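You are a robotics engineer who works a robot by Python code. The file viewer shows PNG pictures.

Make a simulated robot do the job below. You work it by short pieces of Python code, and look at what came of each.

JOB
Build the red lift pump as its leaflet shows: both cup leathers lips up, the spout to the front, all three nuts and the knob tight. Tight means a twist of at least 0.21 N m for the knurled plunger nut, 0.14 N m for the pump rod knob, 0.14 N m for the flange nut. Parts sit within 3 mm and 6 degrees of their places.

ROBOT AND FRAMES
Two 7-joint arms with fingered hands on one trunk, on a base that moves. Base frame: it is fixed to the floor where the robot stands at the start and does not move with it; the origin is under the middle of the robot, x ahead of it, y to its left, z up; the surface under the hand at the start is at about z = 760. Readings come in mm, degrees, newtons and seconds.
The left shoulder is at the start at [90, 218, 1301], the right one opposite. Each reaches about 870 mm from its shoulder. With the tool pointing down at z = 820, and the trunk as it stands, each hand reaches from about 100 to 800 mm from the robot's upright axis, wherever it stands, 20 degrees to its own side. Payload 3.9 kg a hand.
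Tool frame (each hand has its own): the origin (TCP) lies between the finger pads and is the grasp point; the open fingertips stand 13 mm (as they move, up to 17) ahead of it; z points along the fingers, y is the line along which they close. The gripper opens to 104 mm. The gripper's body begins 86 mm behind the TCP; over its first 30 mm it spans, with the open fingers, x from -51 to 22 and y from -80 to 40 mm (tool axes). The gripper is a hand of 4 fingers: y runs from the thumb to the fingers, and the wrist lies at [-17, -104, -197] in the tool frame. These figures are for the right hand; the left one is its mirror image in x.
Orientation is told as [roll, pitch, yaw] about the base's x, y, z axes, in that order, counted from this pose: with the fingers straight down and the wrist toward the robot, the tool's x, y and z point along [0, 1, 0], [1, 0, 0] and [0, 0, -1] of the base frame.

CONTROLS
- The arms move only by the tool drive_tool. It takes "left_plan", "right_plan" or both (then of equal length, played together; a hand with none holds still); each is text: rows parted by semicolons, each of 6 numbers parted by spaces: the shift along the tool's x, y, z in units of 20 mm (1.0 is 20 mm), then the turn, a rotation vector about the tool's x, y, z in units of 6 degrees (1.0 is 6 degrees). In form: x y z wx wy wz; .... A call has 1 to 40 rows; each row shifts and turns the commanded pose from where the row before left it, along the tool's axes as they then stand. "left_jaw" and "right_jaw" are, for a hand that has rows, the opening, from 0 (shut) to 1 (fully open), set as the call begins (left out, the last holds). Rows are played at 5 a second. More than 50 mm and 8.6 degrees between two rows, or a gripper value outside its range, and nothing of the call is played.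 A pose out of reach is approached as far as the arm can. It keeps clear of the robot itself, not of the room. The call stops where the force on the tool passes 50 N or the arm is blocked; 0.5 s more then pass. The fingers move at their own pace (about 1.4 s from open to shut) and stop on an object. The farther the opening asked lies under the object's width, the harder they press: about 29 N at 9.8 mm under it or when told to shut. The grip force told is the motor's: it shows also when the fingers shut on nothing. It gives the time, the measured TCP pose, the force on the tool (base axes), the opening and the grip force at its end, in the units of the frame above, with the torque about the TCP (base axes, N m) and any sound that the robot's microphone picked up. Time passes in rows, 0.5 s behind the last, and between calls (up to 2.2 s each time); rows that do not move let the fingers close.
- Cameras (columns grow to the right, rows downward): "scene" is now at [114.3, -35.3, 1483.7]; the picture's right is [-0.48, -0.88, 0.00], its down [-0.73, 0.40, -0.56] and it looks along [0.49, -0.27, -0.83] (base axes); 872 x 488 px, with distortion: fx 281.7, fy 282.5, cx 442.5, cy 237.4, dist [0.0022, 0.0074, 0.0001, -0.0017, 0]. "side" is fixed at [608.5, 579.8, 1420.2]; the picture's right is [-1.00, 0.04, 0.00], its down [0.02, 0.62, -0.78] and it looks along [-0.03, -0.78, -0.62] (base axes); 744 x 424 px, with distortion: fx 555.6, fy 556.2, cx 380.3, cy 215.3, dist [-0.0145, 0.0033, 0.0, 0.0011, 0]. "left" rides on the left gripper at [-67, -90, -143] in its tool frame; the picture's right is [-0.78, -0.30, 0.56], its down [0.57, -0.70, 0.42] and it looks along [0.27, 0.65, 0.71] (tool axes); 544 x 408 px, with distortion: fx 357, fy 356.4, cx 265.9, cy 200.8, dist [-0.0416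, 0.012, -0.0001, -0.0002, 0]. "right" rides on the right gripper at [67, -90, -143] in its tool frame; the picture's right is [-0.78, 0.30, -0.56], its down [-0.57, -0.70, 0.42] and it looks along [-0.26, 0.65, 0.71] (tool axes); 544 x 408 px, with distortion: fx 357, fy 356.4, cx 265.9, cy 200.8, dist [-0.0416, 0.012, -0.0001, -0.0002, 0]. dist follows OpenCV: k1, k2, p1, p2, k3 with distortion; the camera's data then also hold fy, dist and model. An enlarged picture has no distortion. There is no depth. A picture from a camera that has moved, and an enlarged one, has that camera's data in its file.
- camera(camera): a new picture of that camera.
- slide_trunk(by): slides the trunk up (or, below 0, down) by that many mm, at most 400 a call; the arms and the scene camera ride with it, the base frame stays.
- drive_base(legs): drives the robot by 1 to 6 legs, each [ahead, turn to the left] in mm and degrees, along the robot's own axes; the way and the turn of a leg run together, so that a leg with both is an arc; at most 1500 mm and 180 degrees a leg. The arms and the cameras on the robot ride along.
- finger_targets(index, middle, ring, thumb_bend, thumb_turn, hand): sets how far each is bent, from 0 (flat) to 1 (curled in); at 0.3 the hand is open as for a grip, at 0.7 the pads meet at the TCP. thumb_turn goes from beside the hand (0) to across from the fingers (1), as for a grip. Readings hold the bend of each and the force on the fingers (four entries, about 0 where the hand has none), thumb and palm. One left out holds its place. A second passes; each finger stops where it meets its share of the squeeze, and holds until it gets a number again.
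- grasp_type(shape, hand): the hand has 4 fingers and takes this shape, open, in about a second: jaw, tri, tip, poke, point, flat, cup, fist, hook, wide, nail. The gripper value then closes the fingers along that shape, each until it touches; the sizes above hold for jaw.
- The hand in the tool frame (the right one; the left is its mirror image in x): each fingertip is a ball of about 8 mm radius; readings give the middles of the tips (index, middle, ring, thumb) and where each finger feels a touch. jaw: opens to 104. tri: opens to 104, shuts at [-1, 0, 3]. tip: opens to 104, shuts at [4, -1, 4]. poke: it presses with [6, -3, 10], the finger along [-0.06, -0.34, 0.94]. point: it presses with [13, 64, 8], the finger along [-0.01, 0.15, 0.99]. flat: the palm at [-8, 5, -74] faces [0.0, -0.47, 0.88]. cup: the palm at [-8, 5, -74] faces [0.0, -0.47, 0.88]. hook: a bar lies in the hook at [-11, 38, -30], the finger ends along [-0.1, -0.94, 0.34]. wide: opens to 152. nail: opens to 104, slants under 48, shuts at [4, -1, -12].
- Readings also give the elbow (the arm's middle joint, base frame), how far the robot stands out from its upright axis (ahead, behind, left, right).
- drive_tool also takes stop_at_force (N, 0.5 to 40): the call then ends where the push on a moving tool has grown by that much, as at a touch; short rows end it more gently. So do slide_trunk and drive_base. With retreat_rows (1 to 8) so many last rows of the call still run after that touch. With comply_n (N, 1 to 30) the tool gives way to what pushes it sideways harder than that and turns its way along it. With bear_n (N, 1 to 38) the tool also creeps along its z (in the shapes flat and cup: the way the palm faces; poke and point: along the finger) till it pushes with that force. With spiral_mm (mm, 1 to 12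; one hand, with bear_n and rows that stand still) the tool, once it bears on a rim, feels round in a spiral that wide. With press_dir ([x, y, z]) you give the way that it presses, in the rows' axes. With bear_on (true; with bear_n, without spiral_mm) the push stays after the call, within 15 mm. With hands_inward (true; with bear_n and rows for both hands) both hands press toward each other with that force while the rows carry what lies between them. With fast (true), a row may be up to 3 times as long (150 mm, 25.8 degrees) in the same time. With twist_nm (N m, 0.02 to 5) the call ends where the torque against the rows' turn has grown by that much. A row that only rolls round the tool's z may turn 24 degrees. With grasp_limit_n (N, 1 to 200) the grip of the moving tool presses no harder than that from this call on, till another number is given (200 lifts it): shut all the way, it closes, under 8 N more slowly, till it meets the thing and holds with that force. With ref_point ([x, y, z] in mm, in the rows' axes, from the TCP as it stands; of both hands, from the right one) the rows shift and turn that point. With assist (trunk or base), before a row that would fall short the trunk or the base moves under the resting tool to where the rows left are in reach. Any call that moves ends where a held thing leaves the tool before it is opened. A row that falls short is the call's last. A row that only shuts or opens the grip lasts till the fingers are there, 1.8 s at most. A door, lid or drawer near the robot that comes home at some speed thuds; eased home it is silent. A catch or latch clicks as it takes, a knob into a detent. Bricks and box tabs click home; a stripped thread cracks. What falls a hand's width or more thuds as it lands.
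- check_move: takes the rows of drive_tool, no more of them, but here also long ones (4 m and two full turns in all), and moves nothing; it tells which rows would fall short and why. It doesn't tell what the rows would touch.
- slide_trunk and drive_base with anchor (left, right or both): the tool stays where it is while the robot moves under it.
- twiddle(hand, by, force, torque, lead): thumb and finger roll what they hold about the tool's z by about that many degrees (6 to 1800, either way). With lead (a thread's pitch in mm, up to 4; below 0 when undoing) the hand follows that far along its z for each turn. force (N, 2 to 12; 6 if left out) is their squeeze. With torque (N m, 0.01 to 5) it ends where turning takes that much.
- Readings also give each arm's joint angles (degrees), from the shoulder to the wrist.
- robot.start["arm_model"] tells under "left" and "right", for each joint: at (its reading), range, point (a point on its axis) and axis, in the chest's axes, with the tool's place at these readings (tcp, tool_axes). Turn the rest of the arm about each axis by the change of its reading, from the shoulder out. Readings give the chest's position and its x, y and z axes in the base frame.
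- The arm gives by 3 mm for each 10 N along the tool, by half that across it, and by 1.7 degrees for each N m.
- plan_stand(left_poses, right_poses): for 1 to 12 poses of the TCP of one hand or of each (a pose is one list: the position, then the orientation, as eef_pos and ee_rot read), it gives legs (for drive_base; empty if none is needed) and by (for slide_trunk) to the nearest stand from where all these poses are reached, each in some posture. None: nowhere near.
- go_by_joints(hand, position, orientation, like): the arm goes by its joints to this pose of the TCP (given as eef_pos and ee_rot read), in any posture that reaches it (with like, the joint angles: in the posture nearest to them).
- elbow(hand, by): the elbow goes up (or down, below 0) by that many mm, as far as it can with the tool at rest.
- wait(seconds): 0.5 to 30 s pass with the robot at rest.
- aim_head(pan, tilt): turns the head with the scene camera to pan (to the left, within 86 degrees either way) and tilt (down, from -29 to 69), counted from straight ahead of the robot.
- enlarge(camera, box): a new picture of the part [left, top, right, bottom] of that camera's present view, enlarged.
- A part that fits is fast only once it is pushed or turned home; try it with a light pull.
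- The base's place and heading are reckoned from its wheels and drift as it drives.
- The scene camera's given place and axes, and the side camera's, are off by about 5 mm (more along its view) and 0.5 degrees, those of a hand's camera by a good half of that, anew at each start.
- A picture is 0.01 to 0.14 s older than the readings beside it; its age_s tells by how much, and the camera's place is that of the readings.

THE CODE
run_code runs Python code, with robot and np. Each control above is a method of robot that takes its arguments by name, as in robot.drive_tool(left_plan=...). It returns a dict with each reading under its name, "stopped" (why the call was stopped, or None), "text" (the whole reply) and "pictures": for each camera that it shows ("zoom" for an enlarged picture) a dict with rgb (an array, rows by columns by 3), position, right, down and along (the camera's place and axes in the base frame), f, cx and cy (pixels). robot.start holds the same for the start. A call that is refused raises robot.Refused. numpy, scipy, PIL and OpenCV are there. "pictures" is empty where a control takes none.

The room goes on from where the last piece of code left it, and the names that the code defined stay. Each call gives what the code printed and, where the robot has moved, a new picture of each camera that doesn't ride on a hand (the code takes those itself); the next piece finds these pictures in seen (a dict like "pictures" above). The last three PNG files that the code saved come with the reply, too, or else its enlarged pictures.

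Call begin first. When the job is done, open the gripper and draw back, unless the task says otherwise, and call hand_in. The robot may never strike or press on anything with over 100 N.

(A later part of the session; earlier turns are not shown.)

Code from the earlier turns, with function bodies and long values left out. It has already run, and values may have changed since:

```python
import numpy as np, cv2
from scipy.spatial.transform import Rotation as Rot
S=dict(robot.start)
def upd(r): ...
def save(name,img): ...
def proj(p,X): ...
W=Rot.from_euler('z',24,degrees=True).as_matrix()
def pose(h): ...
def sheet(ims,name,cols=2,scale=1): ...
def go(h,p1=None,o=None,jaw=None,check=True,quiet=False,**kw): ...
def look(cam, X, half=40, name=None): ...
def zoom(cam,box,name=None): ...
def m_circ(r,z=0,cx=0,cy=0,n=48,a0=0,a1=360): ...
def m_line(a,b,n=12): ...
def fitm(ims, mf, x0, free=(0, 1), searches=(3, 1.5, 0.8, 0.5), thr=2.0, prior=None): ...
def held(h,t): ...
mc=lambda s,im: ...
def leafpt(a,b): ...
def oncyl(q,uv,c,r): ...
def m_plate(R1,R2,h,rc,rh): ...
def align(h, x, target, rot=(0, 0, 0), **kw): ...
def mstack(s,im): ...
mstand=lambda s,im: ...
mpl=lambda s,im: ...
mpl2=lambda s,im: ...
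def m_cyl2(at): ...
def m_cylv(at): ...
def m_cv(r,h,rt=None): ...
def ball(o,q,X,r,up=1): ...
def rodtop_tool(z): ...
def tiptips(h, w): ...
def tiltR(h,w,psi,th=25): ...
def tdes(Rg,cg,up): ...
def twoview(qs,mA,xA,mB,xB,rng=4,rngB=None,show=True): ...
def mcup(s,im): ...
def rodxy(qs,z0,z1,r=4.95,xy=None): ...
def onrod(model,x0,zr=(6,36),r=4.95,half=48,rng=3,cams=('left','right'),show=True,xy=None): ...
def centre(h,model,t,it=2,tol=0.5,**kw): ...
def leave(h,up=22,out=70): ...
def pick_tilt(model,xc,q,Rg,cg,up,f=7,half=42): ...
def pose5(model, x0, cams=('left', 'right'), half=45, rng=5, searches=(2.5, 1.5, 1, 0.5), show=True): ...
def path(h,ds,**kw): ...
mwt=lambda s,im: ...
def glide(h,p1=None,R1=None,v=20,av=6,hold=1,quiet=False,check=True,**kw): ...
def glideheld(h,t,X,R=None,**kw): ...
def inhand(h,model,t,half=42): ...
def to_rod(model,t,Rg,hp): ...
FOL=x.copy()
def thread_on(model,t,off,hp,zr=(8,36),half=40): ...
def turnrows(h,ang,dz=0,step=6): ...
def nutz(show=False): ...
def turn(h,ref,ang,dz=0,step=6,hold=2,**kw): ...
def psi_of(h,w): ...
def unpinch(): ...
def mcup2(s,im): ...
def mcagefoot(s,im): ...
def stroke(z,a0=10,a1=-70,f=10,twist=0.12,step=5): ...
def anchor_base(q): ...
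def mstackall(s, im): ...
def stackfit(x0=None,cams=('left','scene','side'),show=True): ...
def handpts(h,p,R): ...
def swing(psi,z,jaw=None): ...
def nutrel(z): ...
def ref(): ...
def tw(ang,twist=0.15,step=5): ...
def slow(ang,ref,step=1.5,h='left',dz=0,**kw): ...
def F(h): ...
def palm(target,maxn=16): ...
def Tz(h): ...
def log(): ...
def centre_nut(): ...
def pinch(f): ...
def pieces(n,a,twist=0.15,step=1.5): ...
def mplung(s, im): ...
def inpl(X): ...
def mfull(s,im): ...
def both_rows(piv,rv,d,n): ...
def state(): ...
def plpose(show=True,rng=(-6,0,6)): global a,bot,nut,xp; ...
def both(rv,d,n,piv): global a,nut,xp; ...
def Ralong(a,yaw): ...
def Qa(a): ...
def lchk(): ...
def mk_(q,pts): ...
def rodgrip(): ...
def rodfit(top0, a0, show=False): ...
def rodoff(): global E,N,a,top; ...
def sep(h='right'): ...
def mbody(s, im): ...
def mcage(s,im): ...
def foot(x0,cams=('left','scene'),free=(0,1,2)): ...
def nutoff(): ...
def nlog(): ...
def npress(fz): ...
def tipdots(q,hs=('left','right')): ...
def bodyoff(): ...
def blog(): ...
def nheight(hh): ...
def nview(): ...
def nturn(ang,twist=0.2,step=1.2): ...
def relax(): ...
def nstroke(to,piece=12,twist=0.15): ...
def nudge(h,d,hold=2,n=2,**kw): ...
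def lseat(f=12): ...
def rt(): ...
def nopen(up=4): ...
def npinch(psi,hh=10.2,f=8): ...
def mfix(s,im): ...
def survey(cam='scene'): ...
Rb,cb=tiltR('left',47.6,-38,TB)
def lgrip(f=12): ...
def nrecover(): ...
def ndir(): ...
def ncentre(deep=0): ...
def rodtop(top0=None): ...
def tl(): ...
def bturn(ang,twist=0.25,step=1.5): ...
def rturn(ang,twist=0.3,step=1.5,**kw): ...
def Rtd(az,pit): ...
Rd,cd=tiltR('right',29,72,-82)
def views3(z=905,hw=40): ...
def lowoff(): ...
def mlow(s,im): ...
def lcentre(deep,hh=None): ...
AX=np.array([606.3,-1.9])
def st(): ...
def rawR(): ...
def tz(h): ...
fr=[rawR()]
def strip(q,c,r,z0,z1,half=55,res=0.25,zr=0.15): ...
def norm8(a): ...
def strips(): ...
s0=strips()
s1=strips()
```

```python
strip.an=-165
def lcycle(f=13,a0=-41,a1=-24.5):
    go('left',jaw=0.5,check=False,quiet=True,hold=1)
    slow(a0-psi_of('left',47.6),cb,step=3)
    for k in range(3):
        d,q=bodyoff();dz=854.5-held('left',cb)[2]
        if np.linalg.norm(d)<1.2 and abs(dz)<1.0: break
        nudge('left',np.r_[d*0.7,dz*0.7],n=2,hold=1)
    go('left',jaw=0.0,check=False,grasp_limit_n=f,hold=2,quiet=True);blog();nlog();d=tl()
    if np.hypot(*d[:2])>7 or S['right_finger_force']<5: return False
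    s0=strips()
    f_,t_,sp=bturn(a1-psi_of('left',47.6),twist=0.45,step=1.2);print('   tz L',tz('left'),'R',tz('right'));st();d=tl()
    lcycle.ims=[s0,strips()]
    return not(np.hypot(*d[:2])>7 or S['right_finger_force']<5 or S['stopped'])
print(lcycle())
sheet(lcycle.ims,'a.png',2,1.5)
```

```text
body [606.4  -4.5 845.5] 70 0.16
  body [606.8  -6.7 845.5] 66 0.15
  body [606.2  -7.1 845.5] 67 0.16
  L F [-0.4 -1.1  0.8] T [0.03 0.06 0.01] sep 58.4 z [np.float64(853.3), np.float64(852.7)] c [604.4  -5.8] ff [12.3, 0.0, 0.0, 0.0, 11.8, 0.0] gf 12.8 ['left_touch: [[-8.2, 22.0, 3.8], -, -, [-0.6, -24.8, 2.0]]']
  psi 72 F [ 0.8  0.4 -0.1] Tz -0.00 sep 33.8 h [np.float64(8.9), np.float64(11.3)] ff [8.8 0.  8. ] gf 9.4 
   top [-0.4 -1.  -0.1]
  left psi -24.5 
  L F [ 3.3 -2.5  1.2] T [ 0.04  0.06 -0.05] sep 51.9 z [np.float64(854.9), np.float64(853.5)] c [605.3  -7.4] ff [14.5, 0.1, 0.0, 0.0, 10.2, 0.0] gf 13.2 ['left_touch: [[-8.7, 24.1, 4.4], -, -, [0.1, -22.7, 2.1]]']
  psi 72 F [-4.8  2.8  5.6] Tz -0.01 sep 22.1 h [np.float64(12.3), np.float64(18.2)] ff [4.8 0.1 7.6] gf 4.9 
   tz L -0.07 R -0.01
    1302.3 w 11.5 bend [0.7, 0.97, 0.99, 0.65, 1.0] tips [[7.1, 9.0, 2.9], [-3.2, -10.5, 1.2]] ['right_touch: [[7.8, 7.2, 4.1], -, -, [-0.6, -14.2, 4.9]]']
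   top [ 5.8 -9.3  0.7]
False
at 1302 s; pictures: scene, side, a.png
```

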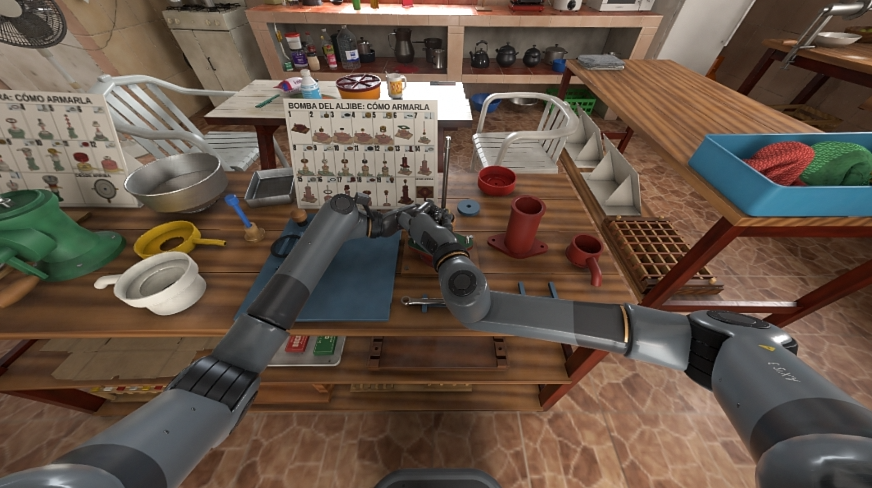

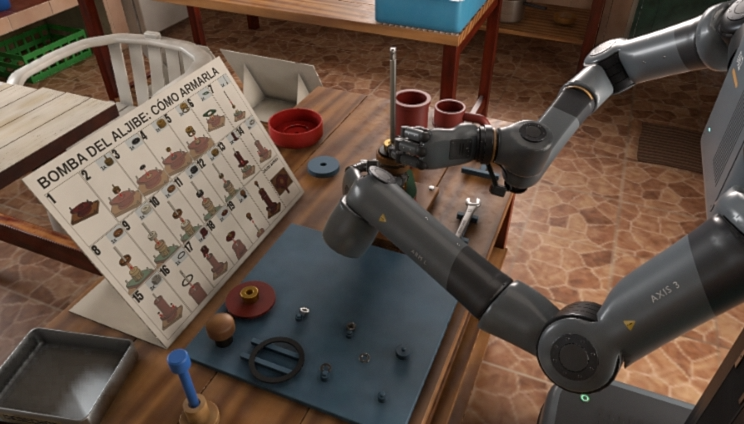

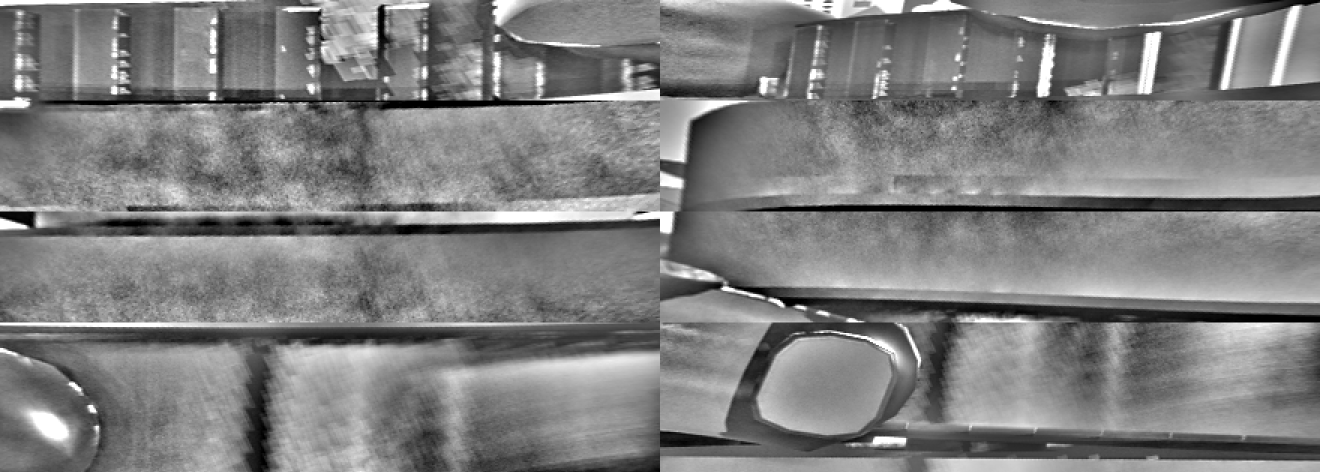

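```python
nudge('right',[0,0,7],n=3,hold=2,right_jaw=0.38);nlog();tl()
go('left',jaw=0.52,check=False,quiet=True,hold=2);tl()
lowoff()
def mlowc(s,im):
    v=im['position']-np.r_[AX,899];an=np.degrees(np.arctan2(v[1],v[0]));D=np.hypot(*v[:2]);o=[]
    o.append(m_circ(25.8,0,n=20,a0=an-60,a1=an+60));o.append(m_circ(25.8,-5,n=20,a0=an-60,a1=an+60))
    b=np.degrees(np.arccos(25.8/D))
    for sg in(1,-1):
        c=np.radians(an+sg*b);o.append(m_line([25.8*np.cos(c),25.8*np.sin(c),-4.5],[25.8*np.cos(c),25.8*np.sin(c),-.5],8))
    return np.vstack(o)
q=look('right',np.r_[AX,850],55)
sheet([lowoff.im,q['rgb'],look('left',np.r_[AX,850],55)['rgb'],look('side',np.r_[AX,850],55)['rgb']],'a.png',2,1.2)
```

```text
psi 72 F [-0.2 -0.1  0.3] Tz -0.04 sep 56.4 h [np.float64(19.4), np.float64(15.4)] ff [0.  0.  0.1] gf 0.0 
   top [-0.  -1.3 -0.1]
   top [-0.2 -1.1 -0.1]
  axis [604.6  -5.6 898.4] 93 0.16  off e -2.7 n -0.3 h 17.9
at 1306 s; pictures: scene, side, a.png
```

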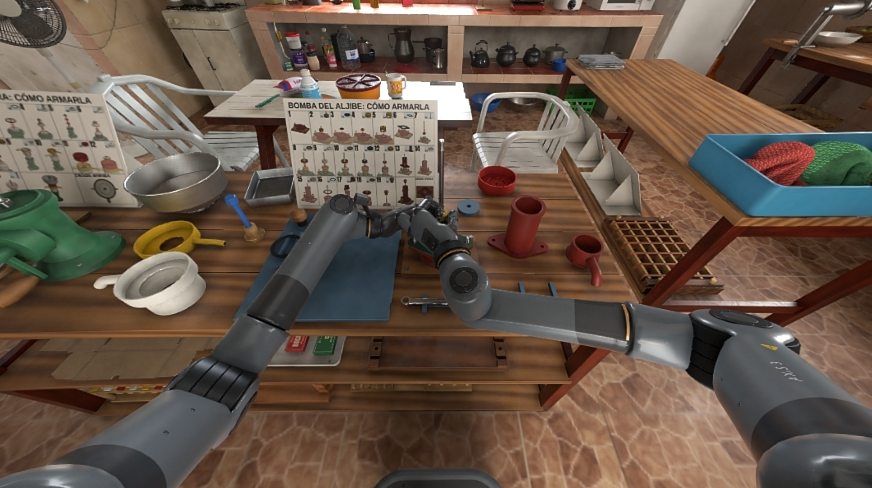

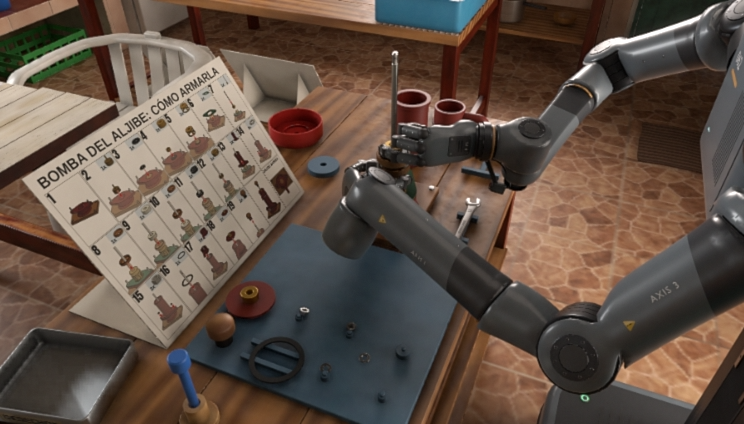

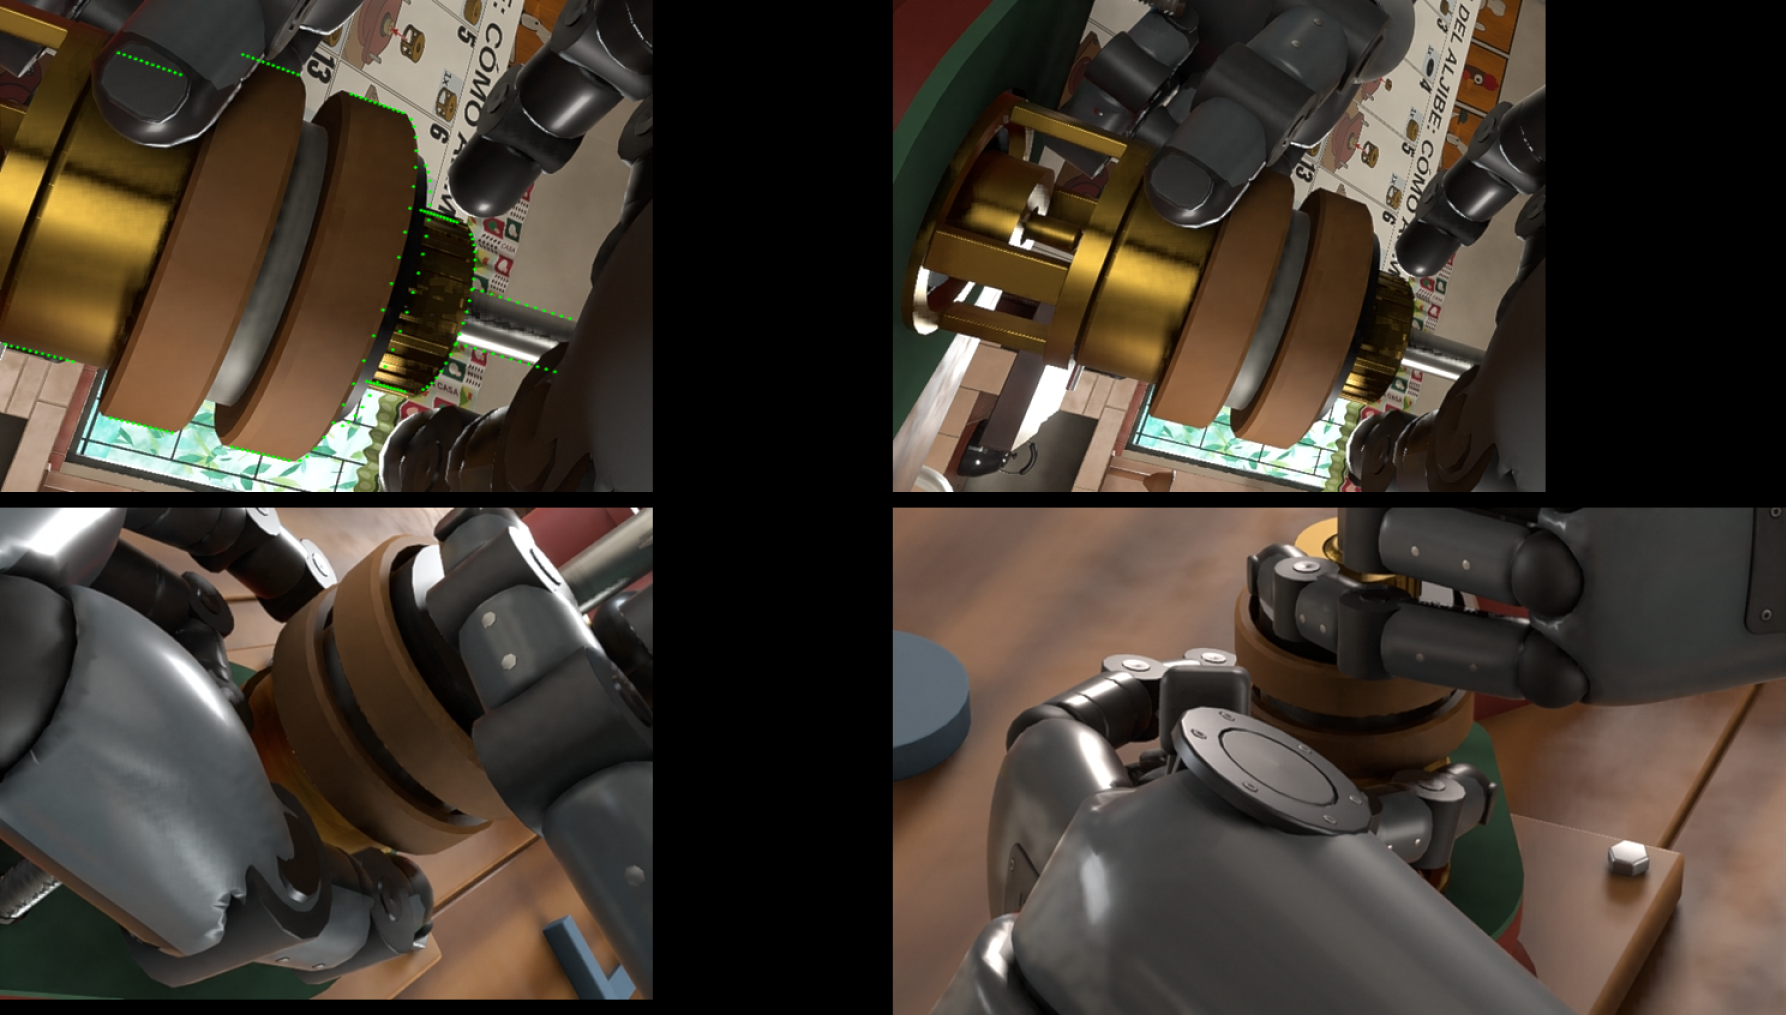

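```python
def Rnut(ps,roll=4,th=-82):
    R,_=tiltR('right',29,ps,th);n_=np.array([np.sin(np.radians(ps)),-np.cos(np.radians(ps)),0])
    return Rot.from_rotvec(n_*np.radians(roll)).as_matrix()@R
i_,t_=tiptips('right',29);print(Rnut(72)@(i_-t_))
def lprep(a0=-41,f=13):
    global AX
    d=tl();AX=np.array([605.2,-4.4])+d[:2]
    slow(a0-psi_of('left',47.6),cb,step=3)
    for k in range(2):
        m_=np.r_[np.array([605.4,-5.6])+d[:2],854.6]-held('left',cb)
        if np.linalg.norm(m_)<1.1: break
        nudge('left',m_*0.8,n=2,hold=1)
    go('left',jaw=0.0,check=False,grasp_limit_n=f,hold=2,quiet=True);blog();d=tl();AX=np.array([605.2,-4.4])+d[:2]
def rprep(ps=82,f=10,hh=9.2,deep=2.0):
    Rg=Rnut(ps);glide('right',np.r_[AX,FOL[2]+14]-Rg@cd,Rg,v=4,av=3,quiet=True)
    lcentre(deep,hh);print('   F',F('right').round(1))
    go('right',jaw=0.0,check=False,quiet=True,hold=2,grasp_limit_n=f);nlog();st();return tl()
def good(d): return np.hypot(*d[:2])<7 and S['right_finger_force']>6 and S['right_gripper_width']>16
lprep();d=rprep()
save('a.png',look('right',np.r_[AX,900],40)['rgb'])
```

```text
[12.69 39.05  2.87]
   top [-0.2 -1.1 -0.1]
  L F [-0.9  0.3  1. ] T [0.07 0.06 0.01] sep 57.7 z [np.float64(854.0), np.float64(852.8)] c [603.9  -7.5] ff [12.4, 0.0, 0.1, 0.0, 12.0, 0.0] gf 13.2 ['left_touch: [[-8.0, 22.6, 2.8], -, -, [0.5, -23.9, 0.9]]']
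   top [-0.4 -0.9 -0.1]
  axis [605.7  -6.1 898.4] 108 0.1  off e -0.8 n -0.3 h 15.9
  axis [604.3  -6.  898.8] 102 0.11  off e 0.6 n -1.9 h 9.7
  axis [605.7  -6.6 899.4] 102 0.11  off e -0.4 n -1.7 h 9.6
   F [ 0.  -0.1 -0.2]
  psi 82 F [-1.6  1.3  0.7] Tz 0.12 sep 45.4 h [np.float64(10.3), np.float64(8.1)] ff [0.1 0.  0.1] gf 7.7 
    1314.8 w 7.7 bend [0.58, 0.94, 0.96, 0.65, 1.0] tips [[7.7, 19.6, 7.3], [-2.5, -24.5, 4.1]] []
   top [ 9.  -9.7  1.1]
at 1315 s; pictures: scene, side, a.png
```

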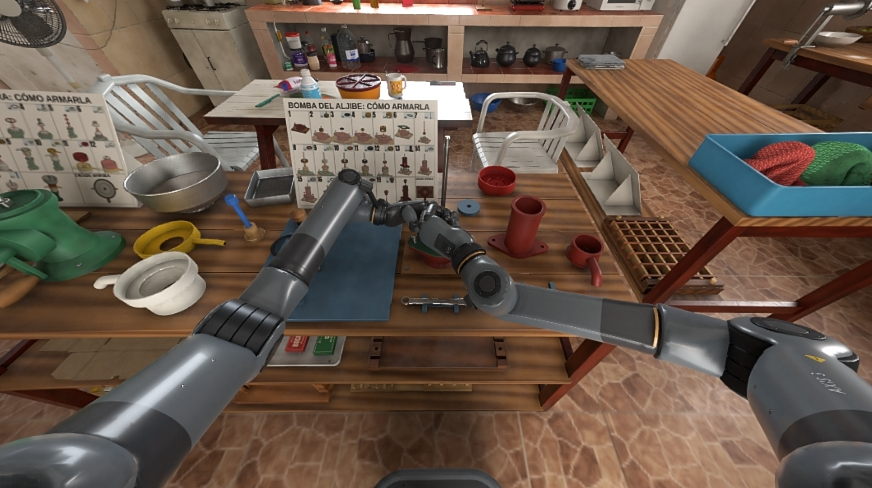

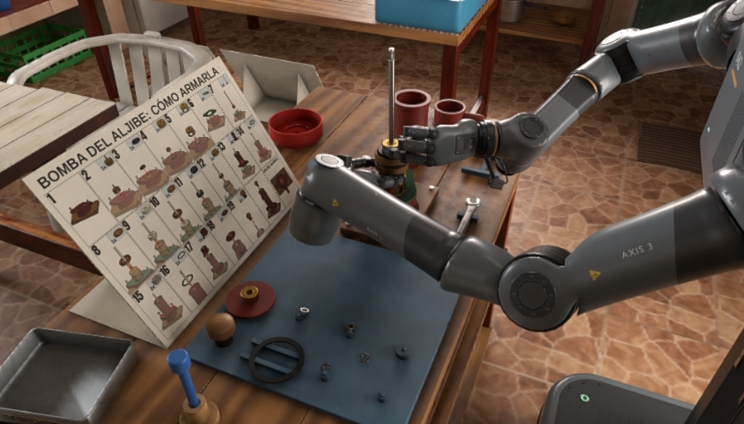

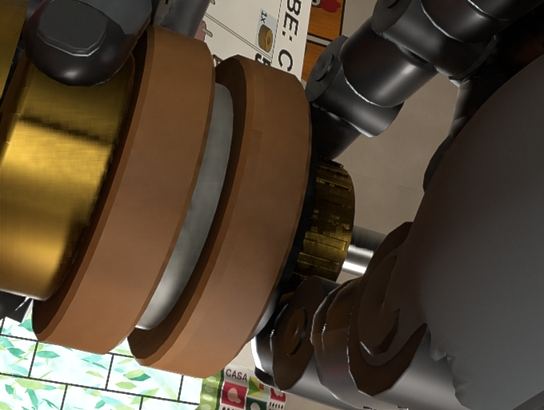

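```python
p,R=pose('right');T_=[p+R@np.array(t) for t in S['right_fingertips']]
sheet([tipdots(look('scene',np.r_[AX,905],20),('right',)),tipdots(look('side',np.r_[AX,905],20),('right',)),tipdots(look('left',T_[0],22),('right',)),tipdots(look('right',T_[0],20),('right',)),tipdots(look('right',T_[3],20),('right',))],'a.png',2,1.1)
print(S['text'])
```

```text
clock: 1314.8
left_eef_pos: [554.7, -251.2, 849.7]
left_ee_rot: [-76.7, 8.3, -62.1]
left_contact_force: [2.5, -2.6, 0.5]
left_mean force: [0.27, -1.72, 0.04]
left_torque: [0.16, 0.09, -0.12]
left_gripper_width: 39.8
left_finger_force: 13.0
left_shape: tip
left_bend: [0.56, 1.0, 1.0, 0.54, 1.0]
left_finger forces: [8.3, 0.0, 0.0, 0.0, 8.6, 0.1]
left_fingertips: [[-8.4, 25.6, 3.6], [11.0, -1.2, -56.9], [30.6, -3.9, -64.3], [-1.2, -25.7, 1.5]]
left_touch: [[-9.0, 23.7, 2.7], -, -, [-2.5, -23.0, 2.2]]
left_joint angles: [44.1, 17.7, -15.2, 58.3, 100.4, -79.0, 9.2]
left_elbow: [390.8, 123.0, 938.3]
right_eef_pos: [547.2, -248.9, 912.6]
right_ee_rot: [-81.8, -16.2, 57.8]
right_contact_force: [-2.9, 4.4, -0.4]
right_mean force: [-0.99, 1.81, 0.66]
right_torque: [0.02, 0.07, 0.12]
right_gripper_width: 7.7
right_finger_force: 7.7
right_shape: tip
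right_bend: [0.58, 0.94, 0.96, 0.65, 1.0]
right_finger forces: [0.1, 0.0, 0.1, 0.1, 0.1, 0.0]
right_fingertips: [[7.7, 19.6, 7.3], [-10.8, -4.1, -47.2], [-29.6, -7.3, -56.0], [-2.5, -24.5, 4.1]]
right_joint angles: [41.2, 49.4, -72.0, 106.9, -58.0, -41.4, 45.1]
right_elbow: [77.0, -472.0, 977.9]
right joints allow a turn about the tool's z of: [150.0, -210.0]
trunk travel left (down, up): [-566.0, 374.0]
robot x, y, heading: [0.1, 2.2, -24.0]
stands out: [697.0, 242.0, 343.0, 467.0]
chest position: [1.1, 0.5, 1113.7]
chest axes: [[0.914, -0.4058, -0.0003], [0.4058, 0.914, -0.0002], [0.0004, 0.0001, 1.0]]
head pan, tilt: [-0.1, 46.1]
stops so far: 3, the hardest at 91 N
at 1315 s; pictures: a.png
```

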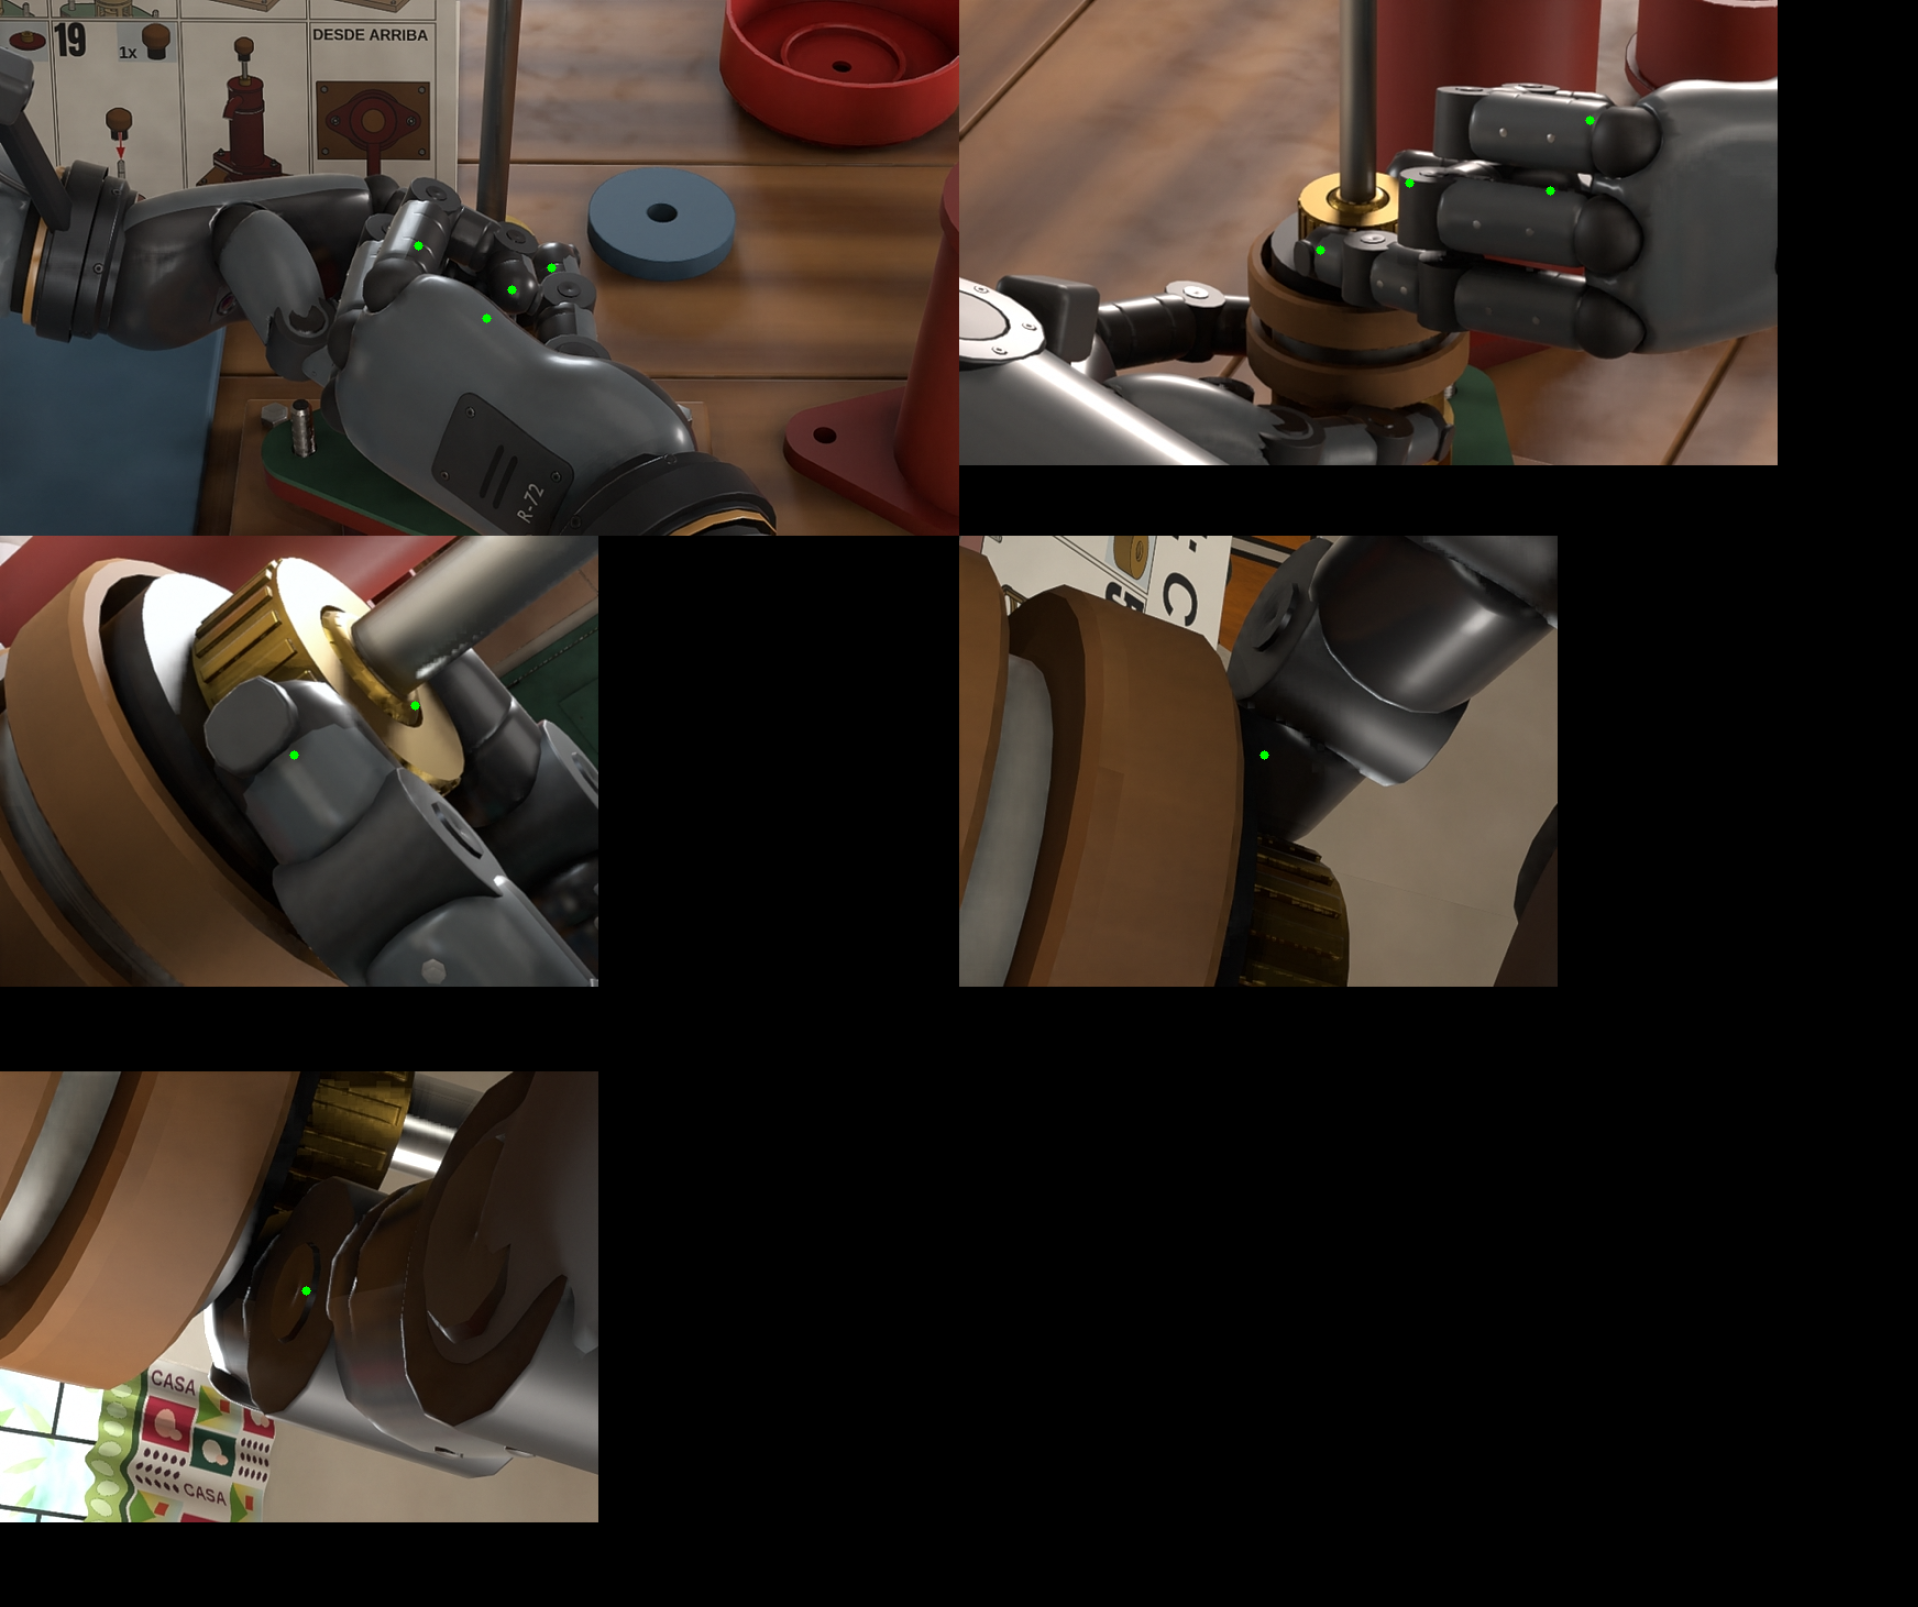

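```python
def both(): print('   tz L',tz('left'),'R',tz('right'),'FL',F('left').round(1),'FR',F('right').round(1),'gf',S['left_finger_force'],S['right_finger_force'],'w',S['right_gripper_width'],'sep',sep('right'),sep('left'))
n_=np.array([np.sin(np.radians(82)),-np.cos(np.radians(82)),0])
for k in range(2):
    d=tl();m_=-np.r_[d[:2]-[-0.4,-0.9],0]*0.27
    if np.linalg.norm(m_)<0.7: break
    nudge('right',m_,n=3,hold=2);both();nlog()
d=tl()
if np.hypot(*d[:2])<8:
    for k in range(3):
        f,t_,sp=bturn(5,twist=0.4,step=1.2);both();d=tl()
        if np.hypot(*d[:2])>10 or t_>0.35 or S['stopped'] or sp<30: break
save('a.png',look('right',np.r_[AX,900],40)['rgb'])
```

```text
top [  9.9 -11.5   1. ]
   tz L 0.06 R -0.04 FL [ 4.2 -2.2  0.2] FR [-5.2  2.6 -0.1] gf 12.8 10.1 w 9.3 sep 39.8 51.4
  psi 82 F [-5.2  2.6 -0.1] Tz -0.04 sep 39.8 h [np.float64(10.0), np.float64(11.3)] ff [0. 0. 0.] gf 10.1 
   top [15.7 -4.6  0.9]
   tz L 0.03 R -0.02 FL [ 3.6 -3.5 -0.2] FR [-3.1  3.3  0.1] gf 13.0 10.5 w 8.6 sep 36.8 50.8
  psi 82 F [-3.1  3.3  0.1] Tz -0.03 sep 36.8 h [np.float64(9.3), np.float64(10.6)] ff [0.1 0.  0.2] gf 10.5 
   top [ 9.2 -6.3  0.7]
at 1317 s; pictures: scene, side, a.png
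```

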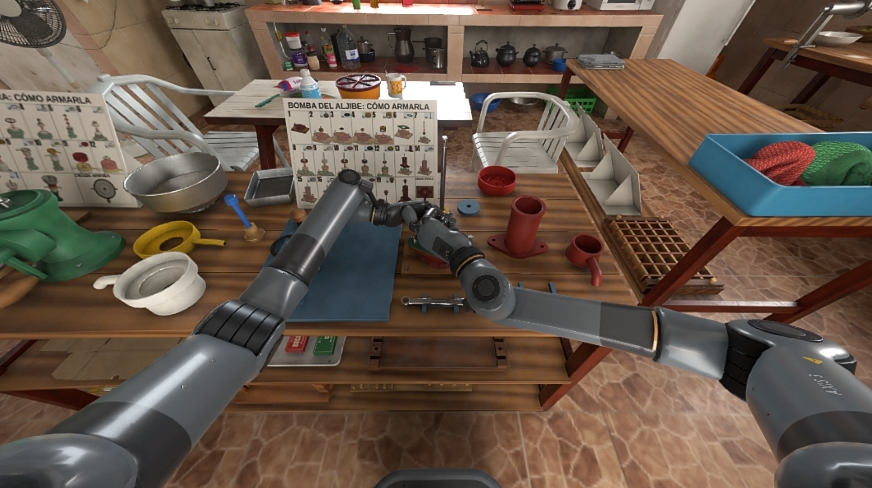

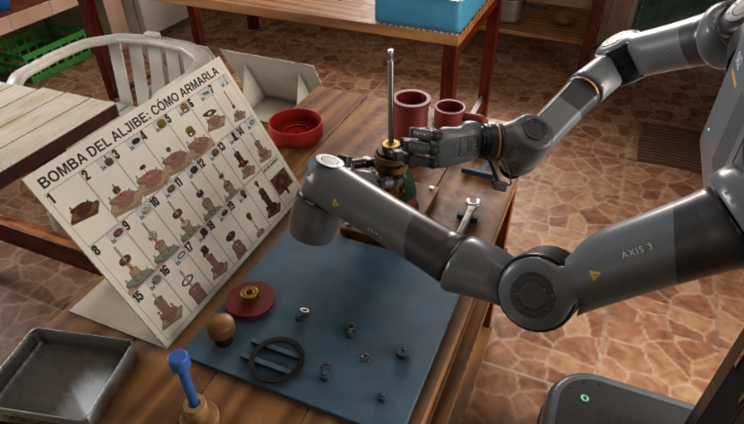

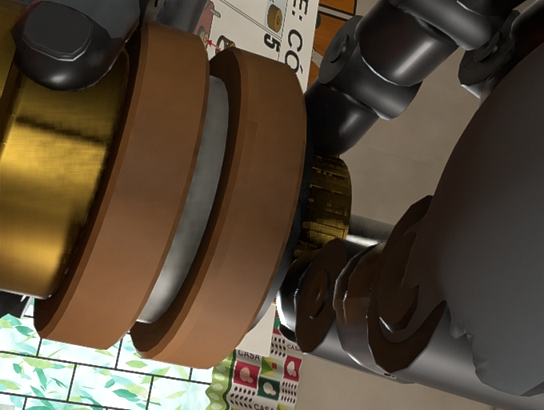

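```python
def ropen(up=4):
    nudge('right',[0,0,up],n=2,hold=2,right_jaw=0.38);return tl()
def rprep(ps=80,f=10,hh=9.8,deep=2.0,roll=0,th=-82):
    global AX
    d=tl();AX=np.array([605.2,-4.4])+d[:2]
    Rg=Rnut(ps,roll,th);glide('right',np.r_[AX,FOL[2]+13]-Rg@cd,Rg,v=4,av=3,quiet=True)
    lcentre(deep,hh);print('   F',F('right').round(1))
    go('right',jaw=0.0,check=False,quiet=True,hold=2,grasp_limit_n=f);nlog();st();return tl()
def good(d): return np.hypot(*d[:2])<7 and min(S['right_finger forces'][0],S['right_finger forces'][4])>3 and S['right_gripper_width']>16
d=ropen();blog()
if np.hypot(*d[:2])>3 or sep('left')<55:
    go('left',jaw=0.52,check=False,quiet=True,hold=2);lprep()
d=rprep()
if good(d):
    for k in range(4):
        f,t_,sp=bturn(4,twist=0.35,step=1.2);both();st();d=tl()
        if not good(d) or t_>0.3 or S['stopped']: break
save('a.png',look('right',np.r_[AX,900],40)['rgb'])
```

```text
top [ 2.7  1.  -0.1]
  L F [-0.1 -2.   0.3] T [ 0.06  0.01 -0.01] sep 49.7 z [np.float64(854.0), np.float64(849.6)] c [604.7  -7.5] ff [12.6, 0.0, 0.0, 0.0, 11.0, 0.0] gf 13.3 ['left_touch: [[-8.7, 22.2, 4.6], -, -, [1.1, -22.9, 2.6]]']
   top [ 2.1 -0.1 -0. ]
  L F [-0.2 -1.   1.7] T [0.05 0.04 0.  ] sep 59.0 z [np.float64(854.7), np.float64(854.2)] c [606.5  -5.7] ff [11.6, 0.1, 0.0, 0.0, 11.6, 0.0] gf 13.3 ['left_touch: [[-8.6, 23.1, 3.6], -, -, [0.4, -24.5, 2.1]]']
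   top [ 2.2 -0.  -0.1]
   top [ 2.2 -0.  -0.1]
  axis [605.5  -5.1 897.9] 109 0.15  off e -0.3 n -2.0 h 15.1
  axis [605.   -5.3 897.8] 105 0.13  off e -0.5 n -2.1 h 9.9
   F [ 0.4 -0.2 -0.4]
  psi 80 F [-1.1  1.   0.1] Tz 0.07 sep 34.5 h [np.float64(9.0), np.float64(9.7)] ff [8.8 0.1 7.3] gf 9.6 
    1329.2 w 23.3 bend [0.64, 0.98, 1.0, 0.61, 1.0] tips [[8.1, 15.0, 3.2], [0.0, -18.5, 2.0]] ['right_touch: [[8.5, 13.4, 3.6], -, -, [0.1, -14.4, 3.0]]']
   top [ 8.4 -2.7  0.5]
at 1329 s; pictures: scene, side, a.png
```

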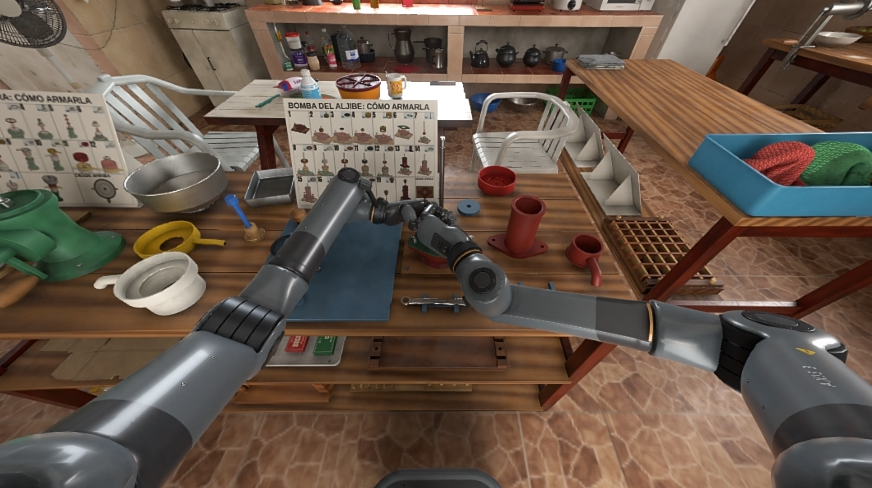

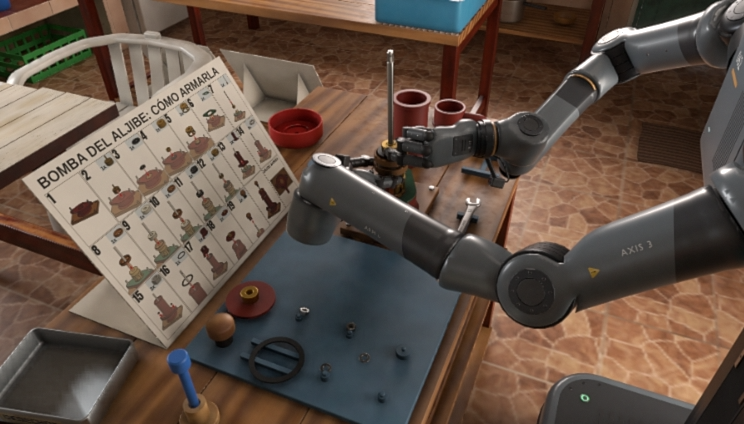

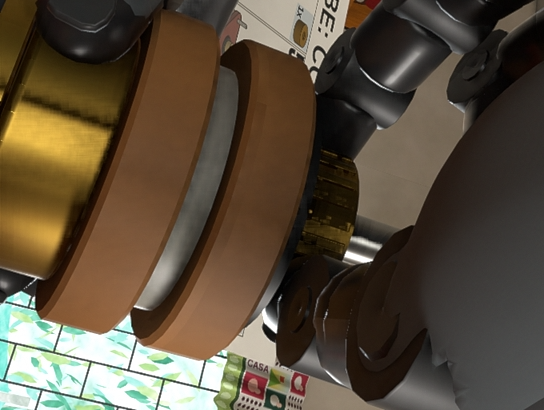

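```python
TB0=np.array([2.2,0.])
def good(d,lim=7): return np.hypot(*(d[:2]-TB0))<lim and min(S['right_finger forces'][0],S['right_finger forces'][4])>3 and S['right_gripper_width']>16
def upright():
    d=tl();m_=-np.r_[d[:2]-TB0,0]*0.25
    if np.linalg.norm(m_)>0.8: nudge('right',m_,n=2,hold=1);d=tl()
    return d
d=upright();both();st()
if good(d):
    for k in range(4):
        f,t_,sp=bturn(4,twist=0.35,step=1.2);both();st();d=tl()
        if not good(d,9) or t_>0.3 or S['stopped']: break
save('a.png',look('right',np.r_[AX,900],40)['rgb'])
```

```text
top [ 8.5 -2.7  0.5]
   top [ 4.  -1.3 -0. ]
   tz L -0.04 R 0.02 FL [-0.2 -2.5  0.8] FR [-0.7  3.2  1. ] gf 12.8 9.3 w 23.2 sep 32.9 52.8
    1330.0 w 23.2 bend [0.64, 1.0, 1.0, 0.61, 1.0] tips [[8.1, 15.0, 3.2], [-0.6, -16.7, 1.3]] ['right_touch: [[8.4, 13.6, 4.8], -, -, [0.5, -14.7, 2.9]]']
  left psi -37.4 
  L F [5.6 3.2 1.5] T [-0.38  0.49 -0.11] sep 53.3 z [np.float64(854.4), np.float64(852.8)] c [608.8  -6. ] ff [0.1, 0.0, 0.0, 0.0, 0.0, 0.1] gf 13.2 []
  psi 80 F [-5.1 -0.1  8.4] Tz -0.02 sep 29.3 h [np.float64(10.4), np.float64(12.4)] ff [0.1 0.1 0. ] gf 0.0 
   tz L -0.13 R -0.02 FL [5.6 3.2 1.5] FR [-5.1 -0.1  8.4] gf 13.2 0.0 w 12.6 sep 29.3 53.3
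    1331.7 w 12.6 bend [0.64, 0.93, 0.95, 0.66, 1.0] tips [[7.7, 15.4, 4.2], [-0.5, -12.7, 2.6]] []
   top [13.9  0.5 -1.8]
at 1332 s; pictures: scene, side, a.png
```

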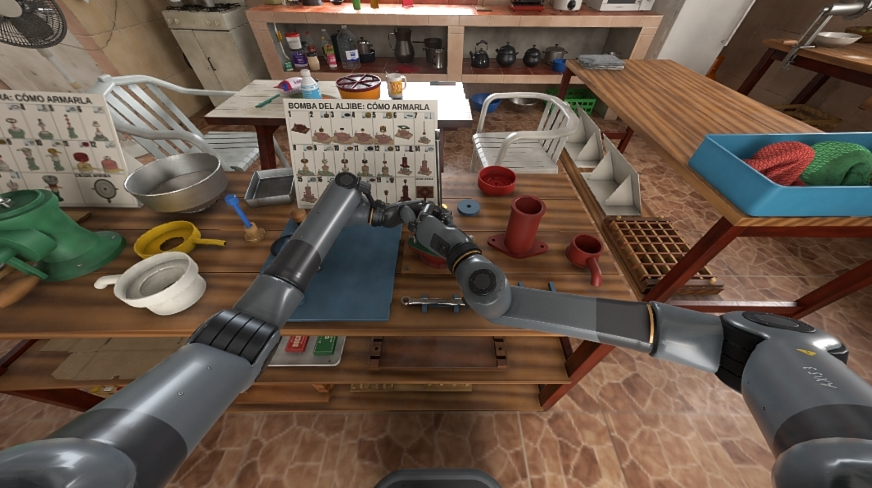

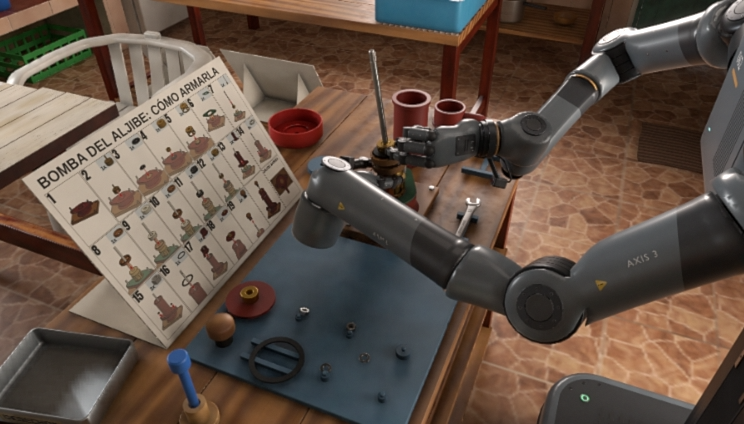

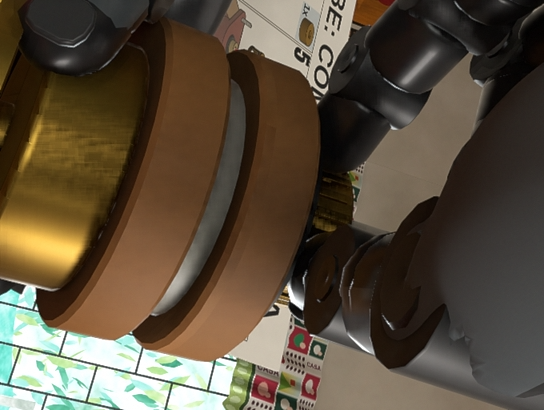

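```python
n_=np.array([np.sin(np.radians(80)),-np.cos(np.radians(80)),0])
print(nudge('right',-n_*8+[0,0,7],n=8,hold=1));blog();nlog()
nudge('right',-n_*4+[0,0,3],n=4,hold=2,right_jaw=0.38);blog();nlog();tl()
sheet([look('right',np.r_[AX,870],60)['rgb'],look('side',np.r_[AX,930],120)['rgb']],'a.png',2,1.1)
```

```text
! stopped in row 9 (right hand): the held thing left the tool;
[-1.28  0.42  1.7 ]
  L F [-0.8 -2.  -0.6] T [0.11 0.06 0.  ] sep 51.1 z [np.float64(853.3), np.float64(852.0)] c [607.9  -5.5] ff [8.4, 0.0, 0.0, 0.0, 11.3, 0.0] gf 13.0 ['left_touch: [[-9.4, 21.8, 4.4], -, -, [1.5, -23.8, 2.1]]']
  psi 80 F [-1.3  0.4  1.7] Tz 0.01 sep 14.6 h [np.float64(11.2), np.float64(24.0)] ff [0. 0. 0.] gf 9.5 stopped in row 9 (right hand): the held thing left the tool; the commanded pose is now the measured one
  L F [-2.3 -0.4 -0.3] T [ 0.04 -0.01  0.02] sep 51.3 z [np.float64(854.1), np.float64(850.2)] c [605.9  -4.8] ff [11.6, 0.1, 0.0, 0.0, 13.2, 0.0] gf 13.1 ['left_touch: [[-8.1, 20.7, 4.0], -, -, [0.5, -25.0, 3.1]]']
  psi 80 F [-0.   0.2  0.2] Tz 0.01 sep 55.2 h [np.float64(18.1), np.float64(15.8)] ff [0.  0.1 0. ] gf 0.0 
   top [ 3.1  1.1 -0. ]
at 1336 s; pictures: scene, side, a.png
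```

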